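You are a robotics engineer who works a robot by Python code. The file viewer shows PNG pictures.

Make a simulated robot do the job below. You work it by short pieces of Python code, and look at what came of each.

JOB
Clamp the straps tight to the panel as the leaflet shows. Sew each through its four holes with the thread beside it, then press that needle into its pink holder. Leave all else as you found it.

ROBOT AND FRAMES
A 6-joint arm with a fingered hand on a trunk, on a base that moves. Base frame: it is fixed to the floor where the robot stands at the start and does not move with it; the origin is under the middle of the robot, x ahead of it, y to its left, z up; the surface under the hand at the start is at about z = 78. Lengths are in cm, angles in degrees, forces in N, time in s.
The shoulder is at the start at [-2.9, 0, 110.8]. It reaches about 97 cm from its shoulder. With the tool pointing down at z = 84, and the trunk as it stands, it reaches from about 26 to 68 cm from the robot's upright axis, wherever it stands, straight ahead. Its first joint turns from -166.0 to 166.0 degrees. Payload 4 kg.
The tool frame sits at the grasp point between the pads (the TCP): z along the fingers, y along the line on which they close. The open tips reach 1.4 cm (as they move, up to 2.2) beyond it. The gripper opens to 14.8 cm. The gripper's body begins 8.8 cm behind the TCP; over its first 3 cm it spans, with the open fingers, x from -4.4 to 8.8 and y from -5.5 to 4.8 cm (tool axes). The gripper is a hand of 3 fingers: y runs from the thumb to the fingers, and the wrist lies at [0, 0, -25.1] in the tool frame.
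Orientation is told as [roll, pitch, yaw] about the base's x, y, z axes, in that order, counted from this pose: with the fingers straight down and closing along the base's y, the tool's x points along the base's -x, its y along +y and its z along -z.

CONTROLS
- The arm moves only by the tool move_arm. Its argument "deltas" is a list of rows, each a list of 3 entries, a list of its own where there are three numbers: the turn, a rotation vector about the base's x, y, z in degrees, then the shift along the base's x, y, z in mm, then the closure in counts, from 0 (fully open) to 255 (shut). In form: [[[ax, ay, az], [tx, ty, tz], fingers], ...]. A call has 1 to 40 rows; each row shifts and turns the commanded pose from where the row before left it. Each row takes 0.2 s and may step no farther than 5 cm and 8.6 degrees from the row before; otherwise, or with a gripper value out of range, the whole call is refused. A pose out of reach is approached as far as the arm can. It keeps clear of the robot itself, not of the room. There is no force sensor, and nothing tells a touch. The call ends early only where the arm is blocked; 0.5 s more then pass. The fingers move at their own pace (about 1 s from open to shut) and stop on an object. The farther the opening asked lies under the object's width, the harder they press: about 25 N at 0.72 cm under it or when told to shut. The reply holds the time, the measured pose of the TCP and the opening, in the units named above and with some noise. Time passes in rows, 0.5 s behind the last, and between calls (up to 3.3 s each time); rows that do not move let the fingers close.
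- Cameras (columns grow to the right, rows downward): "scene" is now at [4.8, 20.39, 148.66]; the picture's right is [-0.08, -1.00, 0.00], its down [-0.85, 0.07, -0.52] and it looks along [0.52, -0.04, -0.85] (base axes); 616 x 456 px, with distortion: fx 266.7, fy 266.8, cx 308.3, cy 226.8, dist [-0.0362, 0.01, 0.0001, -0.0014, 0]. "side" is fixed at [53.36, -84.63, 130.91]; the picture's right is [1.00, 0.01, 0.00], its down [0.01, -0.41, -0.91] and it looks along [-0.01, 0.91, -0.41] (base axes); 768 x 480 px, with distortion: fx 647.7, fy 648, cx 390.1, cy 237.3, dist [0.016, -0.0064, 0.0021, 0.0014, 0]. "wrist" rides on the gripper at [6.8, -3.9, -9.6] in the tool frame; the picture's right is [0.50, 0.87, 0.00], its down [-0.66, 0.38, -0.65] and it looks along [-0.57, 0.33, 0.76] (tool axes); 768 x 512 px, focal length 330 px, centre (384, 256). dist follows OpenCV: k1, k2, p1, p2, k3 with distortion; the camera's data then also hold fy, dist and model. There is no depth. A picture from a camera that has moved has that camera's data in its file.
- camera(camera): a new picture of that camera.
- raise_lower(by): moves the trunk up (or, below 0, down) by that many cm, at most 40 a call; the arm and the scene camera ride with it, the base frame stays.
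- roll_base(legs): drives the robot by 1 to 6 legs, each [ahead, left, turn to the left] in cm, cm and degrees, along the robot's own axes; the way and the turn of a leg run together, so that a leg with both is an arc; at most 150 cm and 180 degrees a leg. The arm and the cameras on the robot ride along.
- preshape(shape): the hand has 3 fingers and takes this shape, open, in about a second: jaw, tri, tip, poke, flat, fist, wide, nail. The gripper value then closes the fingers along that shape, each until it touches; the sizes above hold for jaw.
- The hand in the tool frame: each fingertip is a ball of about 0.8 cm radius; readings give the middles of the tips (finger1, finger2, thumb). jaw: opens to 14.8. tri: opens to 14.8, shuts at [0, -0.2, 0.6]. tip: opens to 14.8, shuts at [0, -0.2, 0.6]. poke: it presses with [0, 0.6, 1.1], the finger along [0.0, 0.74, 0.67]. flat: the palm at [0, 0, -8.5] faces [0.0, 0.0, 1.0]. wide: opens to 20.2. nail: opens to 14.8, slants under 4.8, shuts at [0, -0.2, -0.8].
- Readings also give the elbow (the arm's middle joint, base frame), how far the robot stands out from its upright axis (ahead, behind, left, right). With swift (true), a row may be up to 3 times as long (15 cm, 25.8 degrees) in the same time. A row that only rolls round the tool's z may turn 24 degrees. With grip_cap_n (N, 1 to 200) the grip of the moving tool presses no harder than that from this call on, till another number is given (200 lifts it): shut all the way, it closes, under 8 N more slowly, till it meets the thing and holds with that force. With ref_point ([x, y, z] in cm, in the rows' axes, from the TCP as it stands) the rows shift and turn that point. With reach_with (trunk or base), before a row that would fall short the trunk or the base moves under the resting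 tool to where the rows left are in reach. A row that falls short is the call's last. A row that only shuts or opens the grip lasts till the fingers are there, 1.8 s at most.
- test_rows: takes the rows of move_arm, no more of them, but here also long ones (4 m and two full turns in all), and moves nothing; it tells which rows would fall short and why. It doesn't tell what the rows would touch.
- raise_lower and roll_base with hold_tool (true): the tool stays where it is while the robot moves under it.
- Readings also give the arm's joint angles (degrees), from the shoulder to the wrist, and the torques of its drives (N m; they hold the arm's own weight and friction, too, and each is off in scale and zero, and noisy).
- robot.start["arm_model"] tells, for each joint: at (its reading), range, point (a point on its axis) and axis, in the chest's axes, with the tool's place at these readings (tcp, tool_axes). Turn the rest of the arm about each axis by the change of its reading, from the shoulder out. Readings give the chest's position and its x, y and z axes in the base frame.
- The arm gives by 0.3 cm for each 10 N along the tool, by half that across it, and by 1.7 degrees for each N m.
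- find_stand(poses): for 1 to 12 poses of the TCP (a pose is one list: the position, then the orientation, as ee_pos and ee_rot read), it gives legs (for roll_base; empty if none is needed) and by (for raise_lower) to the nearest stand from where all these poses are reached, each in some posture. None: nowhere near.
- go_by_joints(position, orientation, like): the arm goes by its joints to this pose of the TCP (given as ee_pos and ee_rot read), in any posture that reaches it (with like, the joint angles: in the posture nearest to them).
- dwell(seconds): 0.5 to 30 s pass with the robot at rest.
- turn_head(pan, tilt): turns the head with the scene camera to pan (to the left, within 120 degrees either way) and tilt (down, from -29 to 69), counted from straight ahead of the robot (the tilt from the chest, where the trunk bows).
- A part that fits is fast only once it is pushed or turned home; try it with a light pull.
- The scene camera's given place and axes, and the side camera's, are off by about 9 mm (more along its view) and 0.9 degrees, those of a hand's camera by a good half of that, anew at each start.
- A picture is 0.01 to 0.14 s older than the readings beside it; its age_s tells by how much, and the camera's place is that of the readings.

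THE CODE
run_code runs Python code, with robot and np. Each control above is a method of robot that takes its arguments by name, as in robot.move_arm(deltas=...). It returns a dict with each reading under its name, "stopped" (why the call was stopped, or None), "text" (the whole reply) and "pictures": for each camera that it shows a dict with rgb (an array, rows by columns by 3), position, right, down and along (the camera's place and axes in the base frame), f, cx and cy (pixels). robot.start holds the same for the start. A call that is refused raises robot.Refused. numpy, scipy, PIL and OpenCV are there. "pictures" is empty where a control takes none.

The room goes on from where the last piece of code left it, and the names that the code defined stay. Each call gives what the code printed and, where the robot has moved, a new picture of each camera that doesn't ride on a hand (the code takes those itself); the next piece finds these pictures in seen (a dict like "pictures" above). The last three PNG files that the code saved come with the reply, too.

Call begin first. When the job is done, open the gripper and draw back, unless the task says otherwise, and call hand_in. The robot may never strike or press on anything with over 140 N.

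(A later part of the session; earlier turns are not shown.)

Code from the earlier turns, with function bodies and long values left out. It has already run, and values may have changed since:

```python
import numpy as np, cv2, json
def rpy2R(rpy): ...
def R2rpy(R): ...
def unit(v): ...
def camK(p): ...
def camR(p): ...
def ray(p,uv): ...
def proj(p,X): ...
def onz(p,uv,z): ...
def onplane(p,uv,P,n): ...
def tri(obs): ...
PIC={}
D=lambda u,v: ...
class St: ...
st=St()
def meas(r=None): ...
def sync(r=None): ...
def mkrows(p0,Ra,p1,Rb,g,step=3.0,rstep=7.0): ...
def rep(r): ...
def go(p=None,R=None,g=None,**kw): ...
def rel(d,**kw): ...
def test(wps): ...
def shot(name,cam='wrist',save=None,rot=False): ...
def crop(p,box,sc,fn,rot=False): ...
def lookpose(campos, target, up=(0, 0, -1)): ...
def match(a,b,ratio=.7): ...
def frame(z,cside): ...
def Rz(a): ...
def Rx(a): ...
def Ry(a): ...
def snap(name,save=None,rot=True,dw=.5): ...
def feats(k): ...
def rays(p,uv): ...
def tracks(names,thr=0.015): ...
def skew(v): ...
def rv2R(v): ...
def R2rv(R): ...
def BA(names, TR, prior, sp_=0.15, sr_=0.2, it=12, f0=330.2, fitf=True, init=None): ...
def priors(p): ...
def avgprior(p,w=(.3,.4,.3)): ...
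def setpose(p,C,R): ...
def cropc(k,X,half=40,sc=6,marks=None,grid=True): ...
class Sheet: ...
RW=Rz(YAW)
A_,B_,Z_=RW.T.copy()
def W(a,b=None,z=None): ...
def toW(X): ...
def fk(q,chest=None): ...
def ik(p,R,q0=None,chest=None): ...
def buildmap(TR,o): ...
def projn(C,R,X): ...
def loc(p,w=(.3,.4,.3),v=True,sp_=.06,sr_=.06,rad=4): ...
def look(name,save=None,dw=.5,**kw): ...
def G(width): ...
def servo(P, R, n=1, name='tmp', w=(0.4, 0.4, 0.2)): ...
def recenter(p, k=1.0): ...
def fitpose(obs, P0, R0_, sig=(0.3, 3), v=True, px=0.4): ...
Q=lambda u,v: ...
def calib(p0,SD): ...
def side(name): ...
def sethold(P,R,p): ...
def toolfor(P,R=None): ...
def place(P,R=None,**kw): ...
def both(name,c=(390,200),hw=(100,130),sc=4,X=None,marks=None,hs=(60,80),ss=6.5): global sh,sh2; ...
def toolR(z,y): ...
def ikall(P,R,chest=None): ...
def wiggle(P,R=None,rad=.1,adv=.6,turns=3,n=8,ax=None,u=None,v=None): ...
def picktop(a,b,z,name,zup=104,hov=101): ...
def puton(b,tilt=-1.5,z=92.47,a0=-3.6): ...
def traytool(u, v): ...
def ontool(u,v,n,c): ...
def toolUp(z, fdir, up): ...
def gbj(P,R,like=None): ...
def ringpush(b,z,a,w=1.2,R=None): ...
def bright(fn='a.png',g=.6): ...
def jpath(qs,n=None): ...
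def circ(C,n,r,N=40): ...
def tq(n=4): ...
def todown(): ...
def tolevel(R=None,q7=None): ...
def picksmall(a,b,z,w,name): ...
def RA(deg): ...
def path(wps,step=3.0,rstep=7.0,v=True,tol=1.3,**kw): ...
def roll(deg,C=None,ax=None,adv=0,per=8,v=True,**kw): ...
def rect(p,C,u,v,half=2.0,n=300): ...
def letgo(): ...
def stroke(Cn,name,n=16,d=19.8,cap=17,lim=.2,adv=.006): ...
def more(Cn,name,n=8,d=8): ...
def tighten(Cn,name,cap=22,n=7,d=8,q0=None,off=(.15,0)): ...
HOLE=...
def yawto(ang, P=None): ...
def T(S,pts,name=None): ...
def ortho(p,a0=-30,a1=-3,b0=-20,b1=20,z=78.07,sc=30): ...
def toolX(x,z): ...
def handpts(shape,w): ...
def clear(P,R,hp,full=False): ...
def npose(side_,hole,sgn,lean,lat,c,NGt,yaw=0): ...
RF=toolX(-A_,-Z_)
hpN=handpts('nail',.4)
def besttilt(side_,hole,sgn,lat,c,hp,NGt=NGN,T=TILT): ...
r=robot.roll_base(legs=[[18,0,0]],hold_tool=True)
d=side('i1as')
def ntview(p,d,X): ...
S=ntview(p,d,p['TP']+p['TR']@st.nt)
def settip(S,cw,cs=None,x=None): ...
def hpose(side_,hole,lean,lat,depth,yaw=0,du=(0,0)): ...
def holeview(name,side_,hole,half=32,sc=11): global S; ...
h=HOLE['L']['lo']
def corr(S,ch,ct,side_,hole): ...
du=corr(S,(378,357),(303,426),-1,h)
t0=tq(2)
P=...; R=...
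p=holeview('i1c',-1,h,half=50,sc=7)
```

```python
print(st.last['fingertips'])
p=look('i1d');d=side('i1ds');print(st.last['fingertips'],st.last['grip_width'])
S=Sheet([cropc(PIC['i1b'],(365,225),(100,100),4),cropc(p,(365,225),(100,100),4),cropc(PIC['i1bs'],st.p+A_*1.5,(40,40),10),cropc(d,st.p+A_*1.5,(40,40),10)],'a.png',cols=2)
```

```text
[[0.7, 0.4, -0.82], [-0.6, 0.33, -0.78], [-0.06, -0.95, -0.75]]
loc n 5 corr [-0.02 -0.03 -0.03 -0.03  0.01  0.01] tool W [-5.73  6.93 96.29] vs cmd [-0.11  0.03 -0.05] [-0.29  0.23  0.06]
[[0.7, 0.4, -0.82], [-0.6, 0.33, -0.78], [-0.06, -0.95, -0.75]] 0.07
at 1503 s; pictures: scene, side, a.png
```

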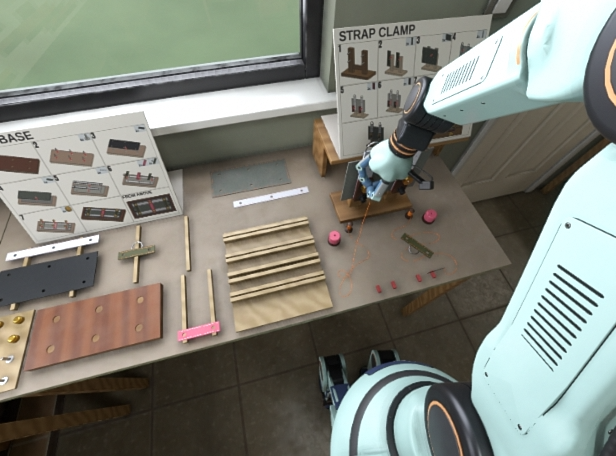

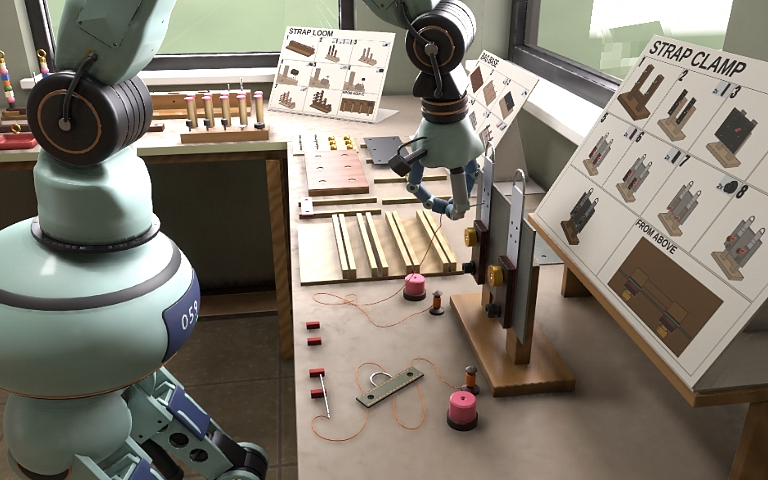

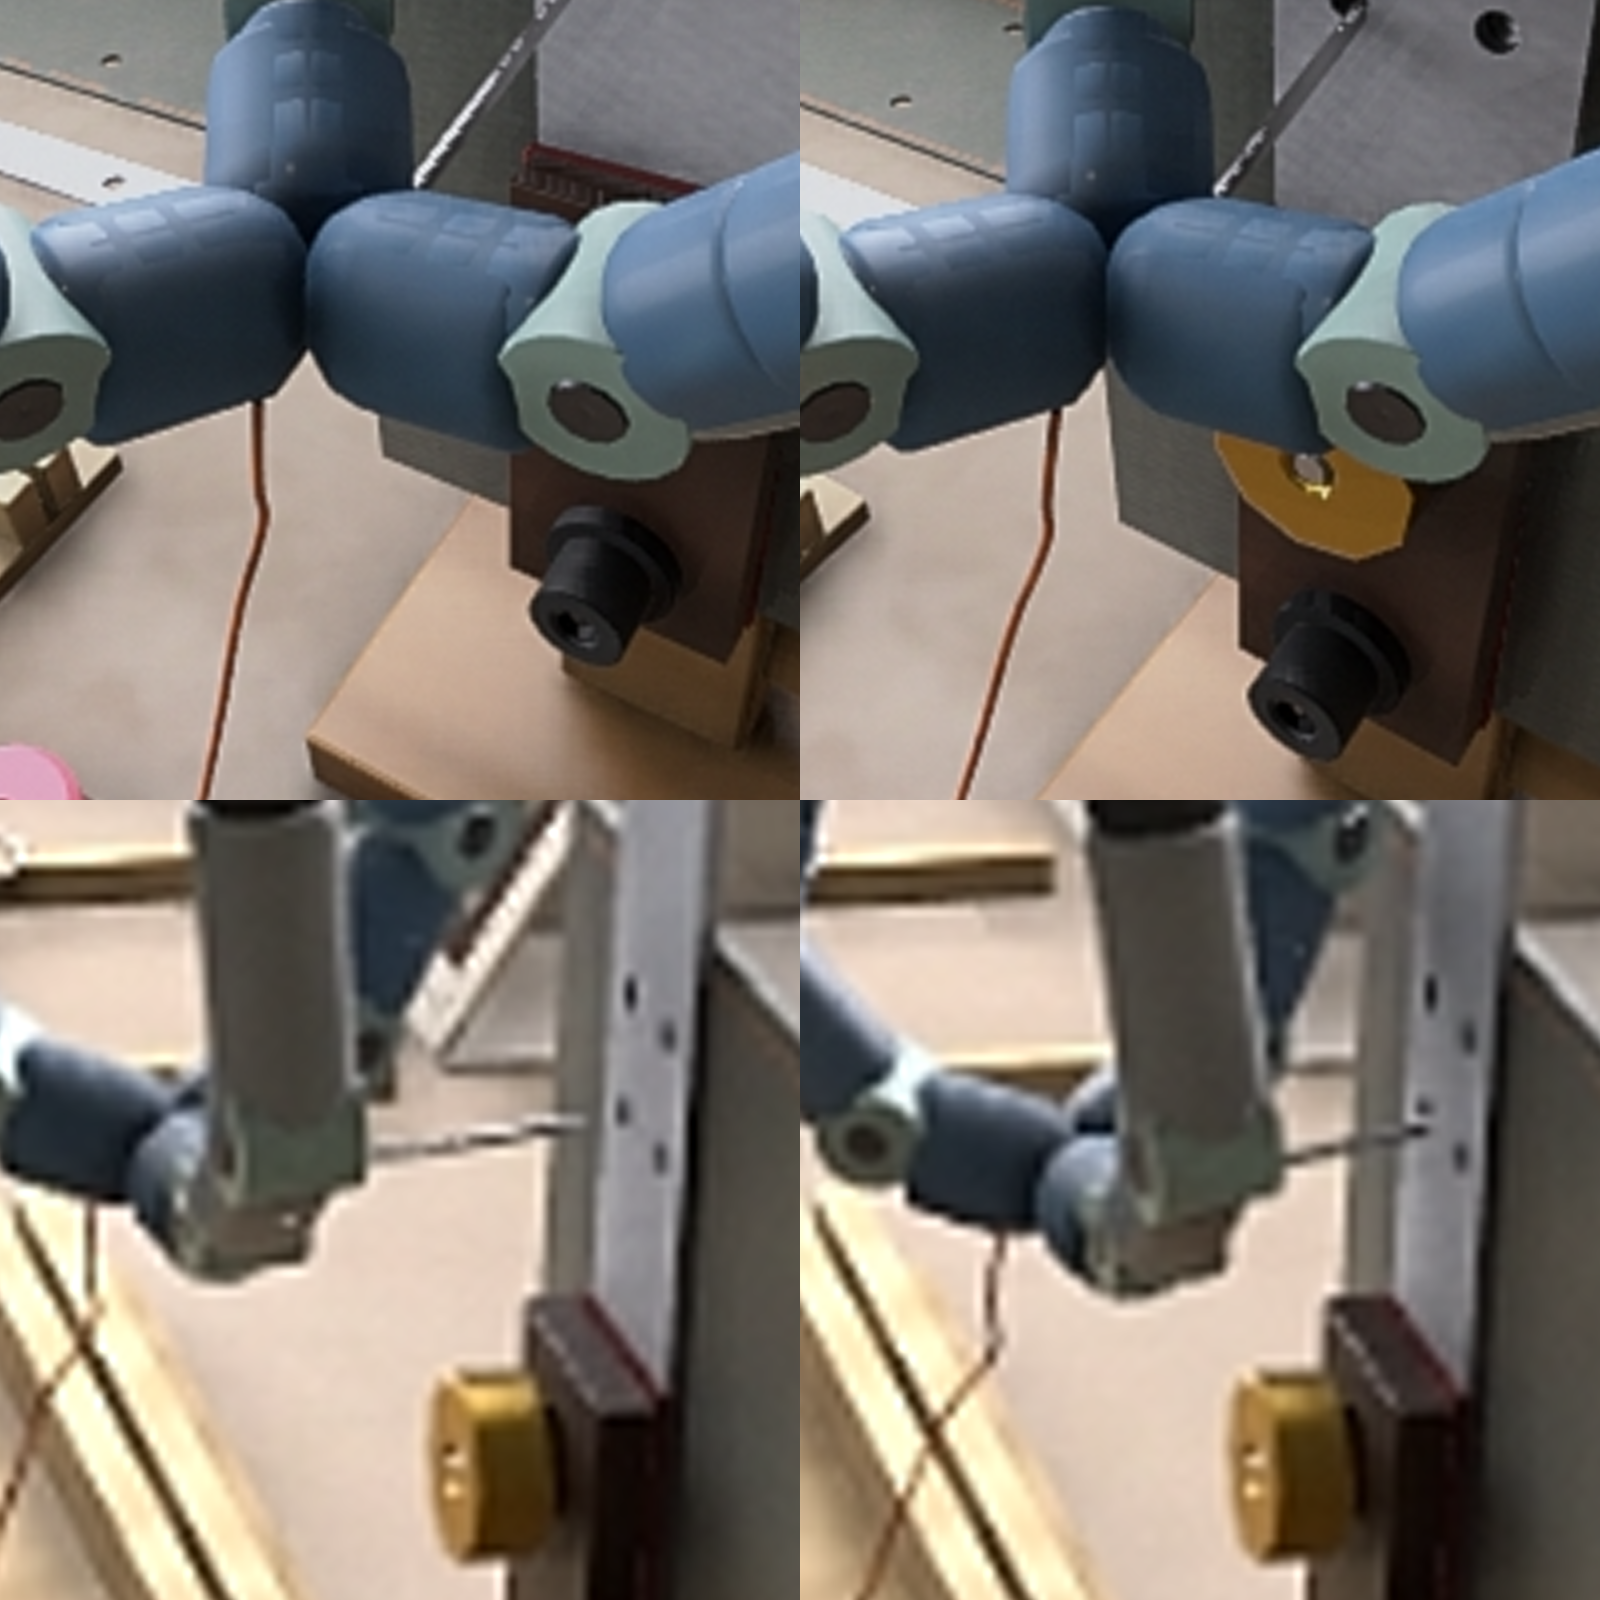

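```python
du=du+np.array([.08,.15])
for dep,l,y in ((1.0,7,6),(1.3,9,7),(1.6,11,8)):
    P,R=hpose(-1,h,l,-10,dep,y,du);go(P,R,step=.15,v=False);t=tq(1);print(dep,np.round(t-t0,2),round(clear(P,R,hpN),2),st.last['grip_width'],st.last['fingertips'])
    if abs(t-t0)[5]>.5: break
p=look('i1e');d=side('i1es')
S=Sheet([cropc(p,(350,250),(100,100),4),cropc(d,st.p+A_*2.5,(40,40),10)],'a.png',cols=2)
```

```text
1.0 [ 0.2   0.33  0.06  0.02 -0.01 -0.06  0.05] 0.57 0.06 [[0.7, 0.4, -0.82], [-0.6, 0.33, -0.78], [-0.06, -0.95, -0.75]]
1.3 [ 0.3   0.24 -0.08  0.08 -0.03 -0.1   0.04] 0.45 0.06 [[0.7, 0.4, -0.82], [-0.6, 0.33, -0.78], [-0.06, -0.95, -0.75]]
1.6 [ 0.34  0.42  0.04 -0.01  0.02 -0.03  0.  ] 0.33 0.06 [[0.7, 0.4, -0.82], [-0.6, 0.33, -0.78], [-0.06, -0.95, -0.75]]
loc n 3 corr [-0.01 -0.06 -0.05 -0.04  0.01  0.  ] tool W [-5.12  6.96 96.19] vs cmd [-0.18  0.04 -0.03] [-0.32  0.17  0.32]
at 1508 s; pictures: scene, side, a.png
```

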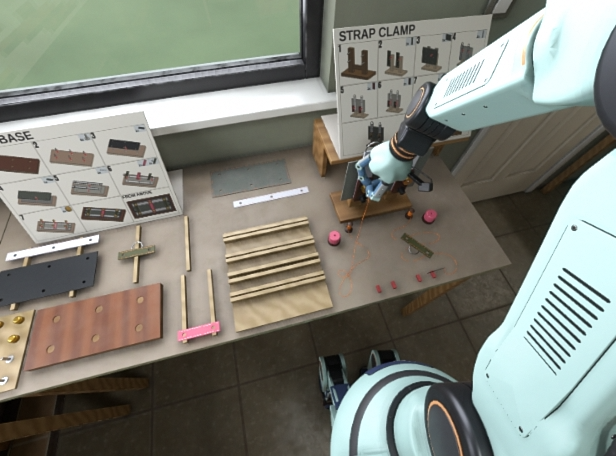

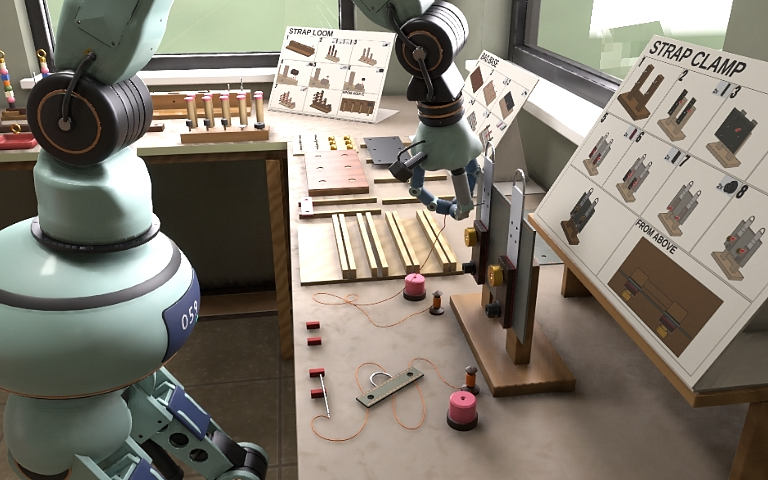

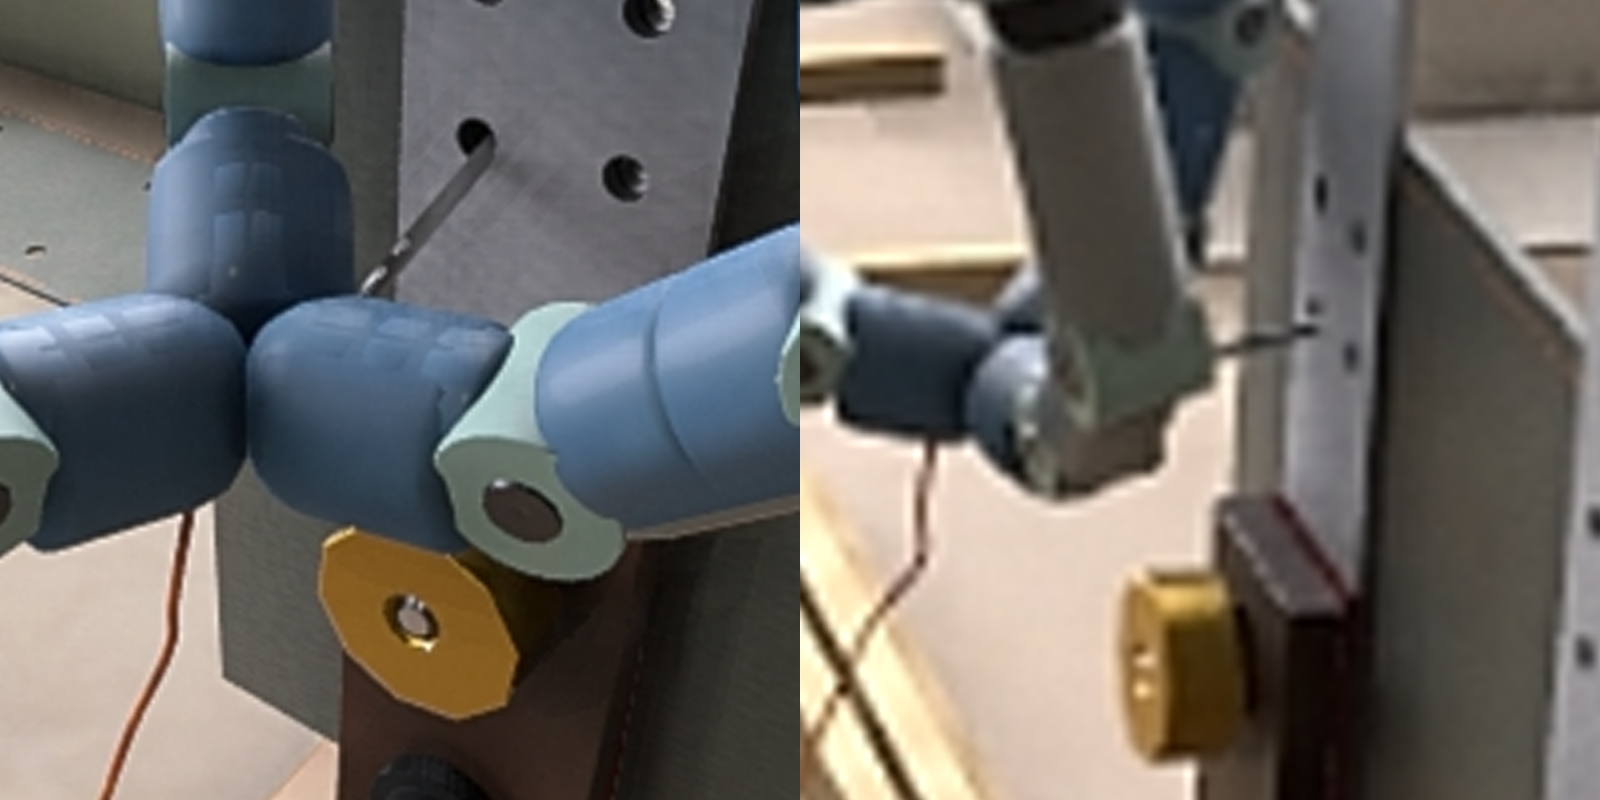

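```python
P,R=hpose(-1,h,11,-10,1.9,8,du);go(P,R,step=.15,v=False);t=tq(1);print(np.round(t-t0,2),round(clear(P,R,hpN),2),st.last['grip_width'],st.last['fingertips'])
p=look('i1f');d=side('i1fs');C=st.p+A_*2.5
ims=[cropc(p,(350,250),(100,100),3.5),cropc(d,C,(35,35),10)]
go(g=G(.75),v=False);p=look('i1g');d=side('i1gs');print(st.last['grip_width'],st.last['fingertips'])
ims+=[cropc(p,(350,250),(100,100),3.5),cropc(d,C,(35,35),10)]
S=Sheet(ims,'a.png',cols=2)
```

```text
[ 0.32  0.12 -0.02  0.28  0.   -0.11  0.02] 0.1 0.06 [[0.7, 0.4, -0.82], [-0.6, 0.33, -0.78], [-0.06, -0.95, -0.75]]
loc n 3 corr [-0.07  0.   -0.01 -0.    0.03  0.02] tool W [-4.75  6.98 96.23] vs cmd [-0.1   0.02 -0.06] [-0.28  0.19  0.28]
loc n 2 corr [-0.07 -0.   -0.02 -0.01  0.03  0.03] tool W [-4.75  6.97 96.22] vs cmd [-0.1   0.02 -0.06] [-0.28  0.19  0.29]
0.78 [[1.13, 0.66, -0.81], [-0.96, 0.58, -0.81], [-0.02, -1.19, -0.79]]
at 1512 s; pictures: scene, side, a.png
```

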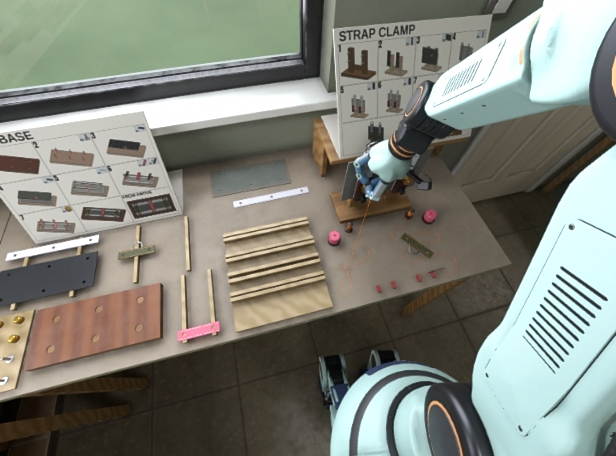

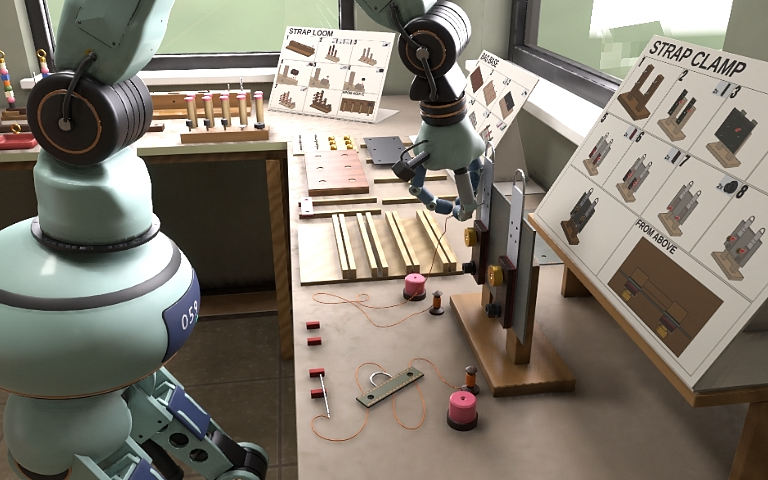

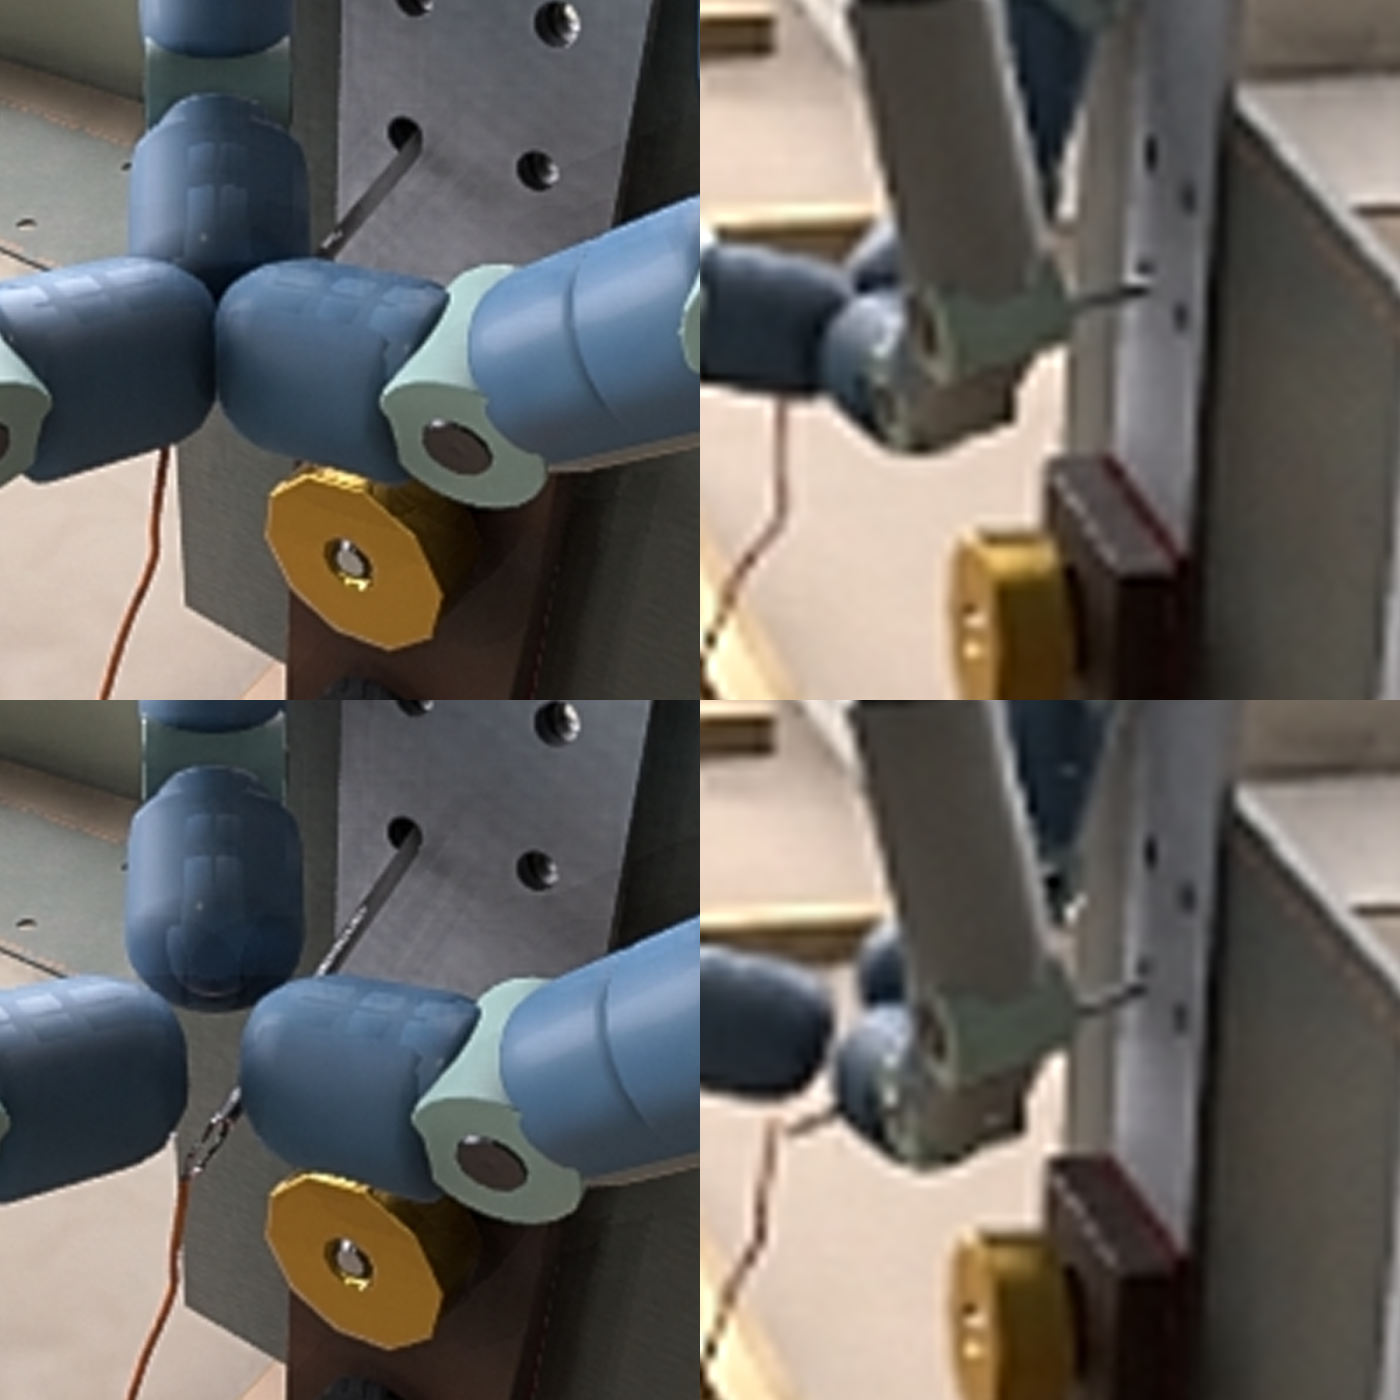

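```python
def needle_in(E,hole):
    Hc=W(-.36,*hole);v=(E-Hc)@RW;print('eye W',np.round(toW(E),2),'out from hole centre',round(np.linalg.norm(v),2),'droop',round(np.degrees(np.arctan2(-v[2],abs(v[0]))),1),'yaw',round(np.degrees(np.arctan2(v[1],abs(v[0]))),1))
E,e=tri([S(188,1177),S(785,1137)]);print(e);needle_in(E,h)
go(g=G(1.6),v=False)
path([(st.p-st.R[:,2]*1.5-A_*.5,None),(st.p-st.R[:,2]*3-A_*2.0,None)],step=.5,v=False)
ims=[]
for i in range(2):
    p=look('i1h%d'%i);d=side('i1hs%d'%i);ims+=[cropc(p,E+A_*2,(70,70),5,marks=[E]),cropc(d,E+A_*3,(35,35),10,marks=[E])]
    if i==0: robot.dwell(seconds=4)
S=Sheet(ims,'a.png',cols=2)
```

```text
[array([ 1.2, -3.4]), array([ 0.6, -0.7])]
eye W [-6.06  6.38 95.54] out from hole centre 6.04 droop 18.3 yaw -6.7
loc n 5 corr [-0.05  0.01  0.   -0.03  0.01  0.04] tool W [-7.42  6.45 99.18] vs cmd [-0.18  0.01 -0.01] [-0.32  0.16  0.33]
loc n 4 corr [-0.05  0.01 -0.   -0.02  0.02  0.03] tool W [-7.42  6.45 99.17] vs cmd [-0.18  0.01 -0.01] [-0.3   0.17  0.31]
at 1526 s; pictures: scene, side, a.png
```

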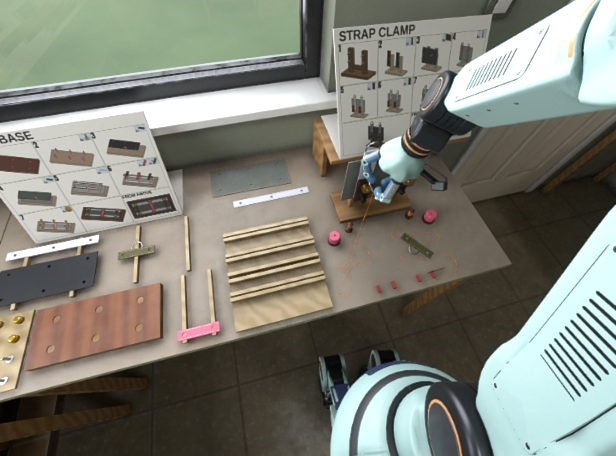

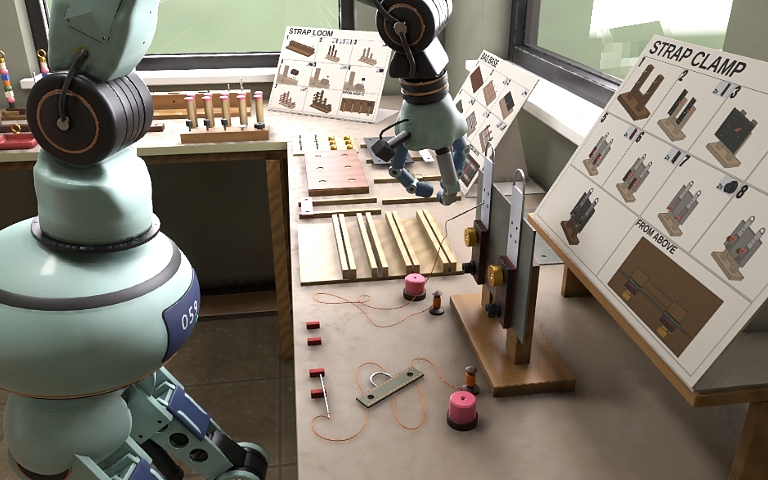

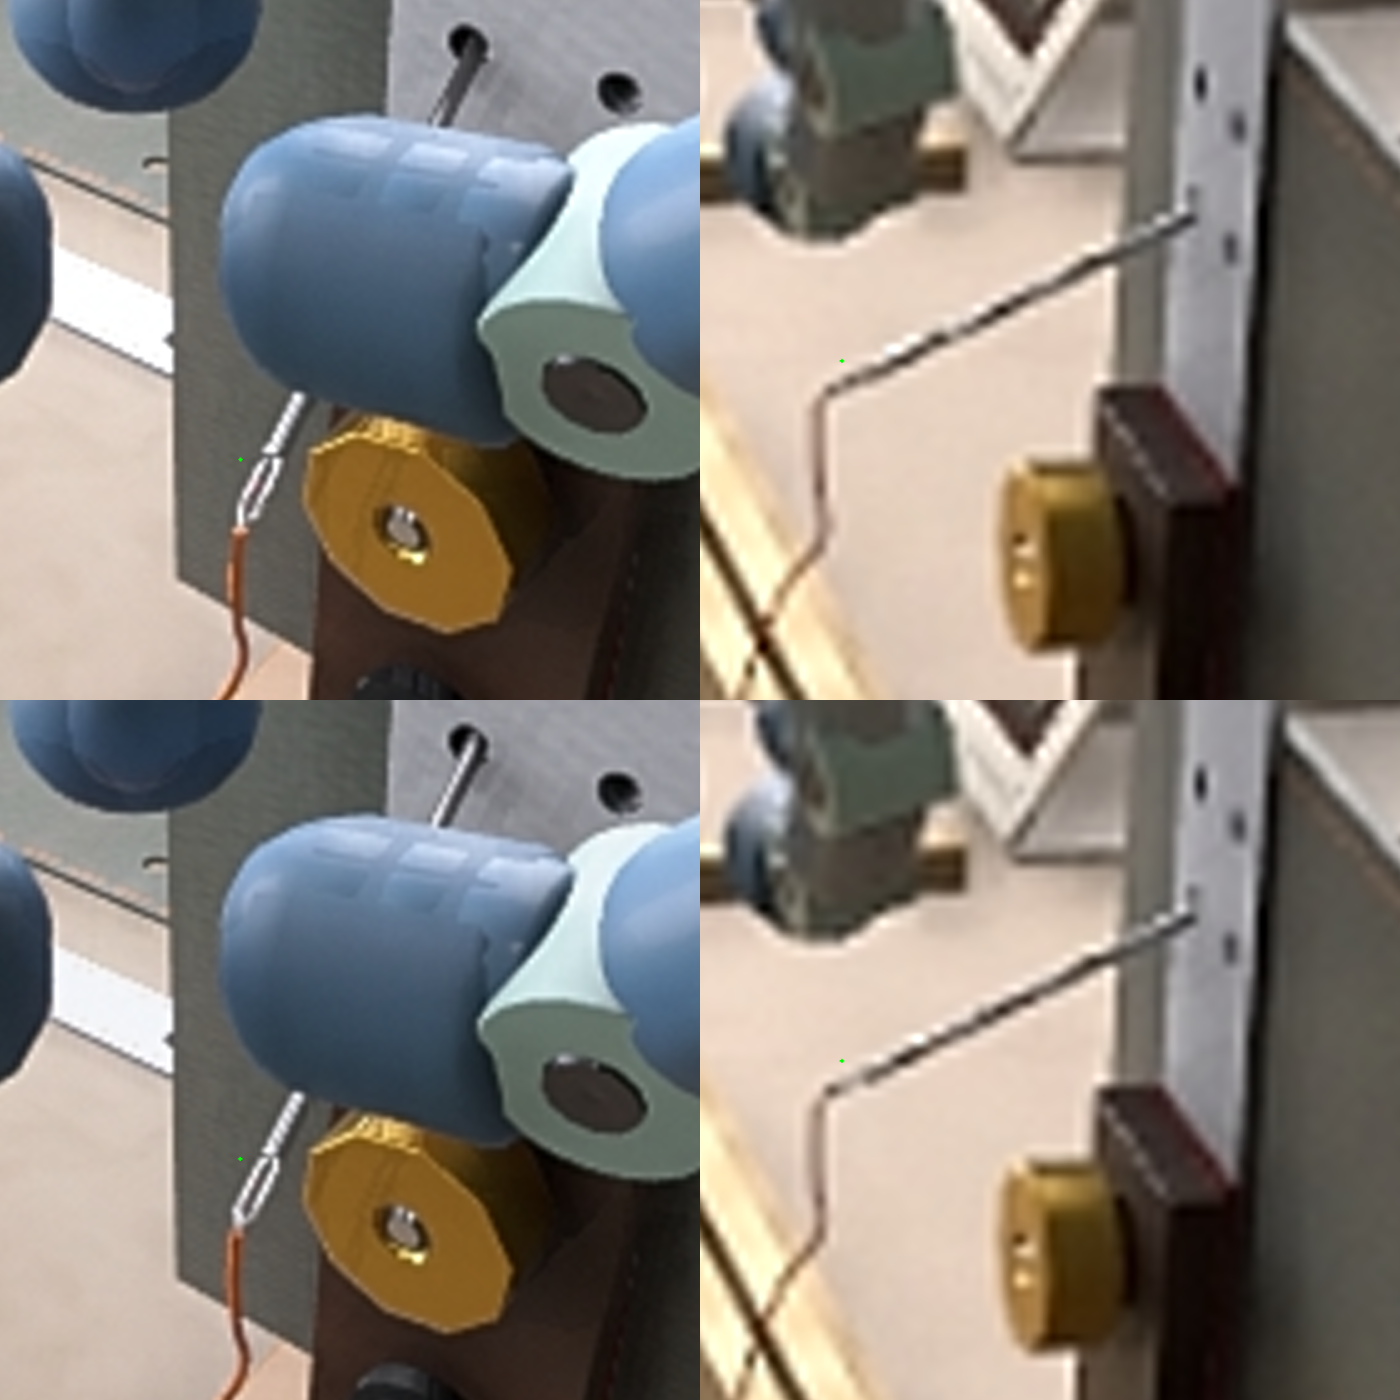

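```python
E,e=tri([S(237,1226),S(823,1098)]);print(e);needle_in(E,h)
def shape(s,w):
    r=robot.preshape(shape=s);st.last=r;st.g=0;go(g=G(w),v=False)
def toolY(y,z):
    z=unit(z);y=np.array(y,float);y=unit(y-z*np.dot(y,z));return np.array([np.cross(y,z),y,z]).T
hpJ=handpts('jaw',.3)
def pushpose(side_,Ec,n,lean,lat=0,fin=1,up=.15,rot=0):
    """ball of finger `fin` (+1 finger1, -1 finger2) just behind the point Ec; n points out of the hole"""
    out=side_*A_;u0=np.cos(np.radians(lat))*Z_+np.sin(np.radians(lat))*B_;l=np.radians(lean)
    u=u0*np.cos(l)+out*np.sin(l);R=toolY(-out,-u);R=rv2R(u*np.radians(rot))@R
    nu=unit(Z_-n*n[2])
    return Ec+n*.8+nu*up-R@np.array([.82*fin,.47,.6]),R
go(W(-15,7,104),RF,v=False);shape('jaw',.3);print(st.last['fingertips'])
Hc=W(-.36,*h);n=unit(E-Hc);s0=np.linalg.norm(E-Hc)
for s in (s0+1,s0,4,2,1.3,1.0):print(s,round(clear(*pushpose(-1,Hc+n*s,n,22),hpJ),2),round(clear(*pushpose(-1,Hc+n*s,n,22,fin=-1),hpJ),2))
P,R=pushpose(-1,Hc+n*(s0+.8),n,22)
path([(W(-13,7,101),R),(P+n*2,R),(P,R)],step=1.5)
p=look('p1a');d=side('p1as');Bc=p['TP']+p['TR']@[.82,.47,.6]
S=Sheet([cropc(p,E,(70,70),5,marks=[E,Bc]),cropc(d,E+A_*1,(35,35),10,marks=[E,Bc])],'a.png',cols=2)
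```

```text
[array([-0.2,  0.4]), array([-0.1,  0.1])]
eye W [-6.38  6.18 95.05] out from hole centre 6.53 droop 21.5 yaw -8.2
[[0.79, 0.46, 0.69], [-0.76, 0.54, 0.54], [0.0, -1.22, 0.67]]
7.526034204958271 3.94 3.94
6.526034204958271 3.11 3.11
4 1.61 1.61
2 1.37 1.37
1.3 0.73 0.73
1.0 0.45 0.45
t1542 pos [58.11 -0.98 95.  ] rot [ 21.8   0.1 -80.1] err [-0.18 -0.08  0.01] [0.06 0.21 0.35] w 0.32 q [4.2, 8.2, 0.0, 131.3, 29.0, 12.4, -41.5] 
loc n 5 corr [ 0.03  0.05 -0.02  0.03  0.01  0.04] tool W [-8.69  5.17 94.99] vs cmd [-0.13  0.03  0.  ] [0.14 0.1  0.31]
at 1543 s; pictures: scene, side, a.png
```

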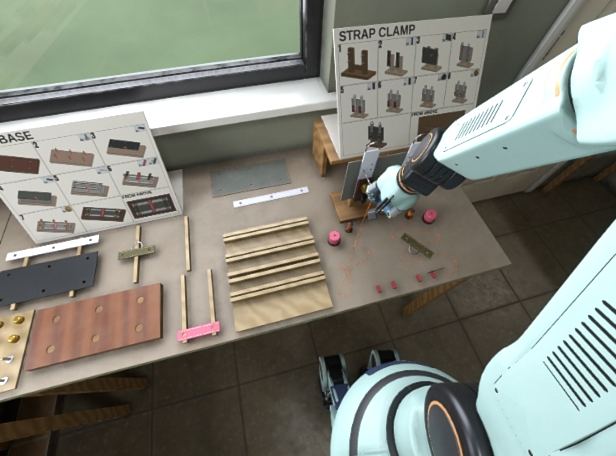

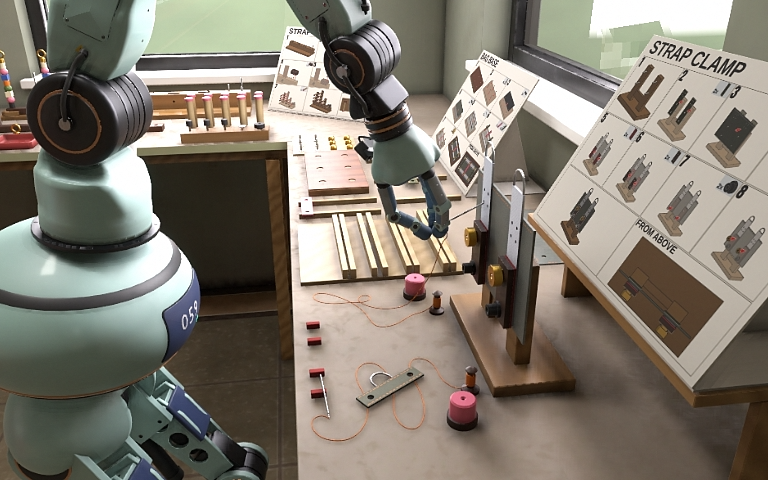

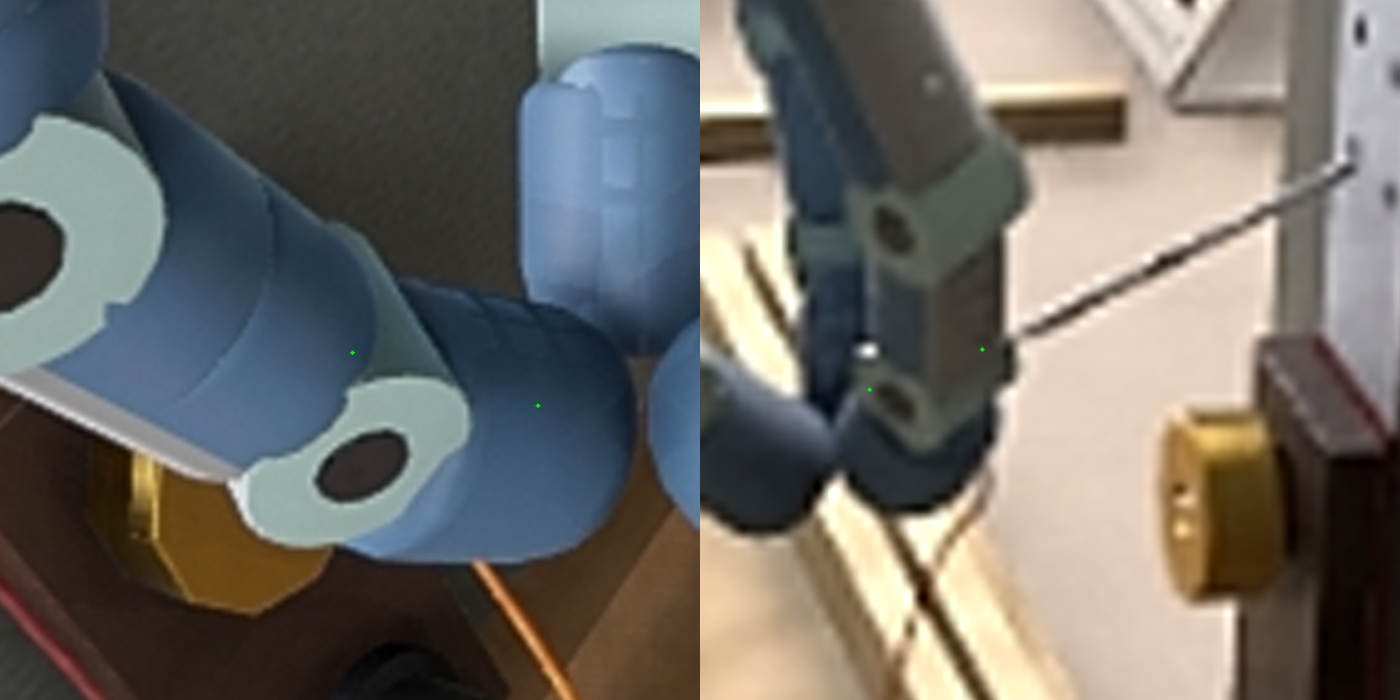

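```python
recenter(p,.8)
go(*pushpose(-1,Hc+n*(s0-2.0),n,20),step=.2,v=False);print(tq(1))
p=look('p1b');d=side('p1bs');Ec=Hc+n*(s0-2.0)
S=Sheet([cropc(p,Ec,(110,110),3.2,marks=[Ec]),cropc(d,Hc-A_*2,(44,44),8,marks=[Ec,Ec-n*7.15])],'a.png',cols=2)
```

```text
[  0.19 -11.32   0.66  -7.39  -0.18  -0.34  -0.15]
loc n 6 corr [-0.01 -0.04 -0.07  0.04  0.04 -0.02] tool W [-6.09  5.49 96.03] vs cmd [-0.12 -0.03  0.  ] [ 0.2   0.22 -0.06]
at 1552 s; pictures: scene, side, a.png
```

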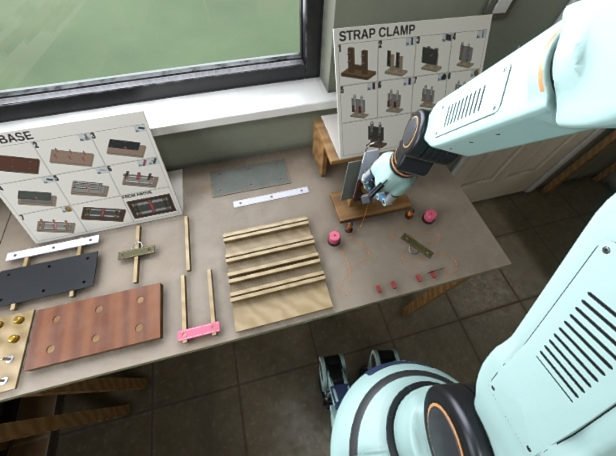

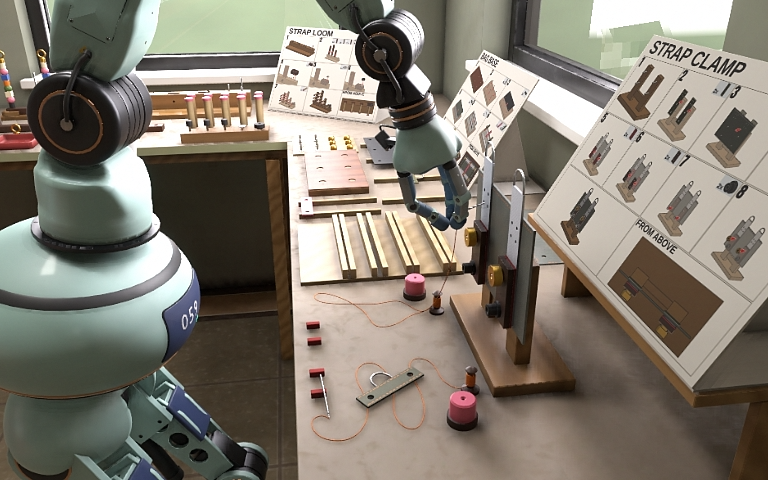

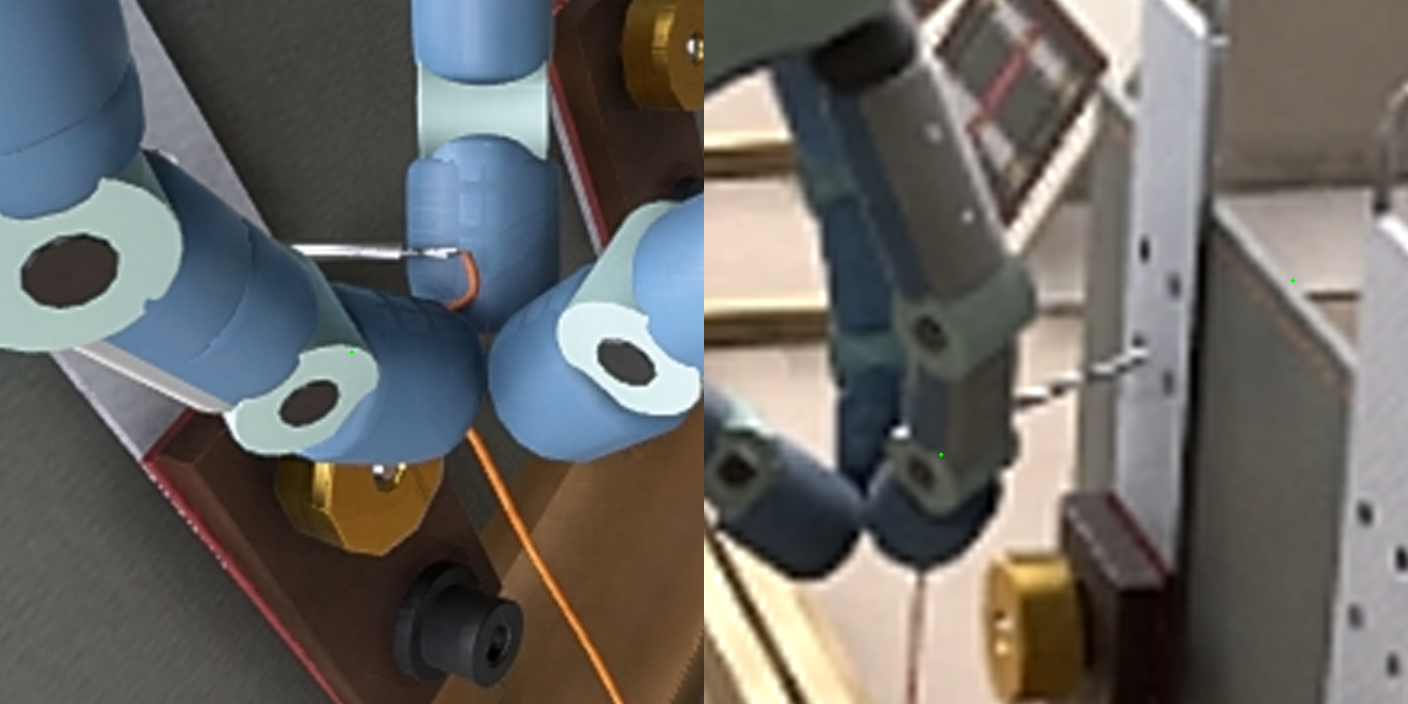

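```python
def lineplane(S,c1,c2):
    p,u1=S(*c1);_,u2=S(*c2);o,d1=ray(p,u1);_,d2=ray(p,u2);return o,unit(np.cross(d1,d2))
o,nn=lineplane(S,(1015,405),(1145,352))
E=onplane(*S(465,252),o,nn);needle_in(E,h);print('tool',np.round(p['TR'].T@(E-p['TP']),2))
E2=onplane(*S(300,247),o,nn);dd=unit(E-E2);F=E-dd*np.dot(E-W(-.82,0,0),A_)/np.dot(dd,A_);print(np.round(dd@RW,2),np.round(toW(F),2),np.linalg.norm(E-F))
```

```text
eye W [-5.69  5.06 96.43] out from hole centre 5.78 droop 10.5 yaw -20.5
tool [-0.43  0.52 -0.24]
[-0.93 -0.33 -0.18] [-0.82  6.8  97.37] 5.255894229751868
at 1552 s; pictures: none, as the robot has not moved
```

```python
print(toW(st.p))
go(st.p+B_*1.55-A_*.1,step=.15,v=False)
p=look('p1c');d=side('p1cs');ims=[cropc(p,(385,215),(80,80),4.4),cropc(d,Hc-A_*3,(44,44),8)]
go(st.p-Z_*.3,g=G(1.2),step=.1,v=False)
p=look('p1d');d=side('p1ds');ims+=[cropc(p,(385,215),(80,80),4.4),cropc(d,Hc-A_*3,(44,44),8)];print(st.last['fingertips'])
S=Sheet(ims,'a.png',cols=2)
```

```text
[-5.97  5.51 96.03]
loc n 4 corr [-0.    0.01 -0.02 -0.    0.01  0.  ] tool W [-6.22  7.05 96.05] vs cmd [-0.15 -0.01  0.02] [ 0.13  0.25 -0.03]
loc n 2 corr [ 0.   -0.01 -0.05  0.01  0.02 -0.  ] tool W [-6.18  7.04 95.75] vs cmd [-0.11 -0.02  0.03] [ 0.13  0.24 -0.03]
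[[1.18, 0.68, 0.59], [-1.17, 0.73, 0.54], [0.04, -1.45, 0.57]]
at 1561 s; pictures: scene, side, a.png
```

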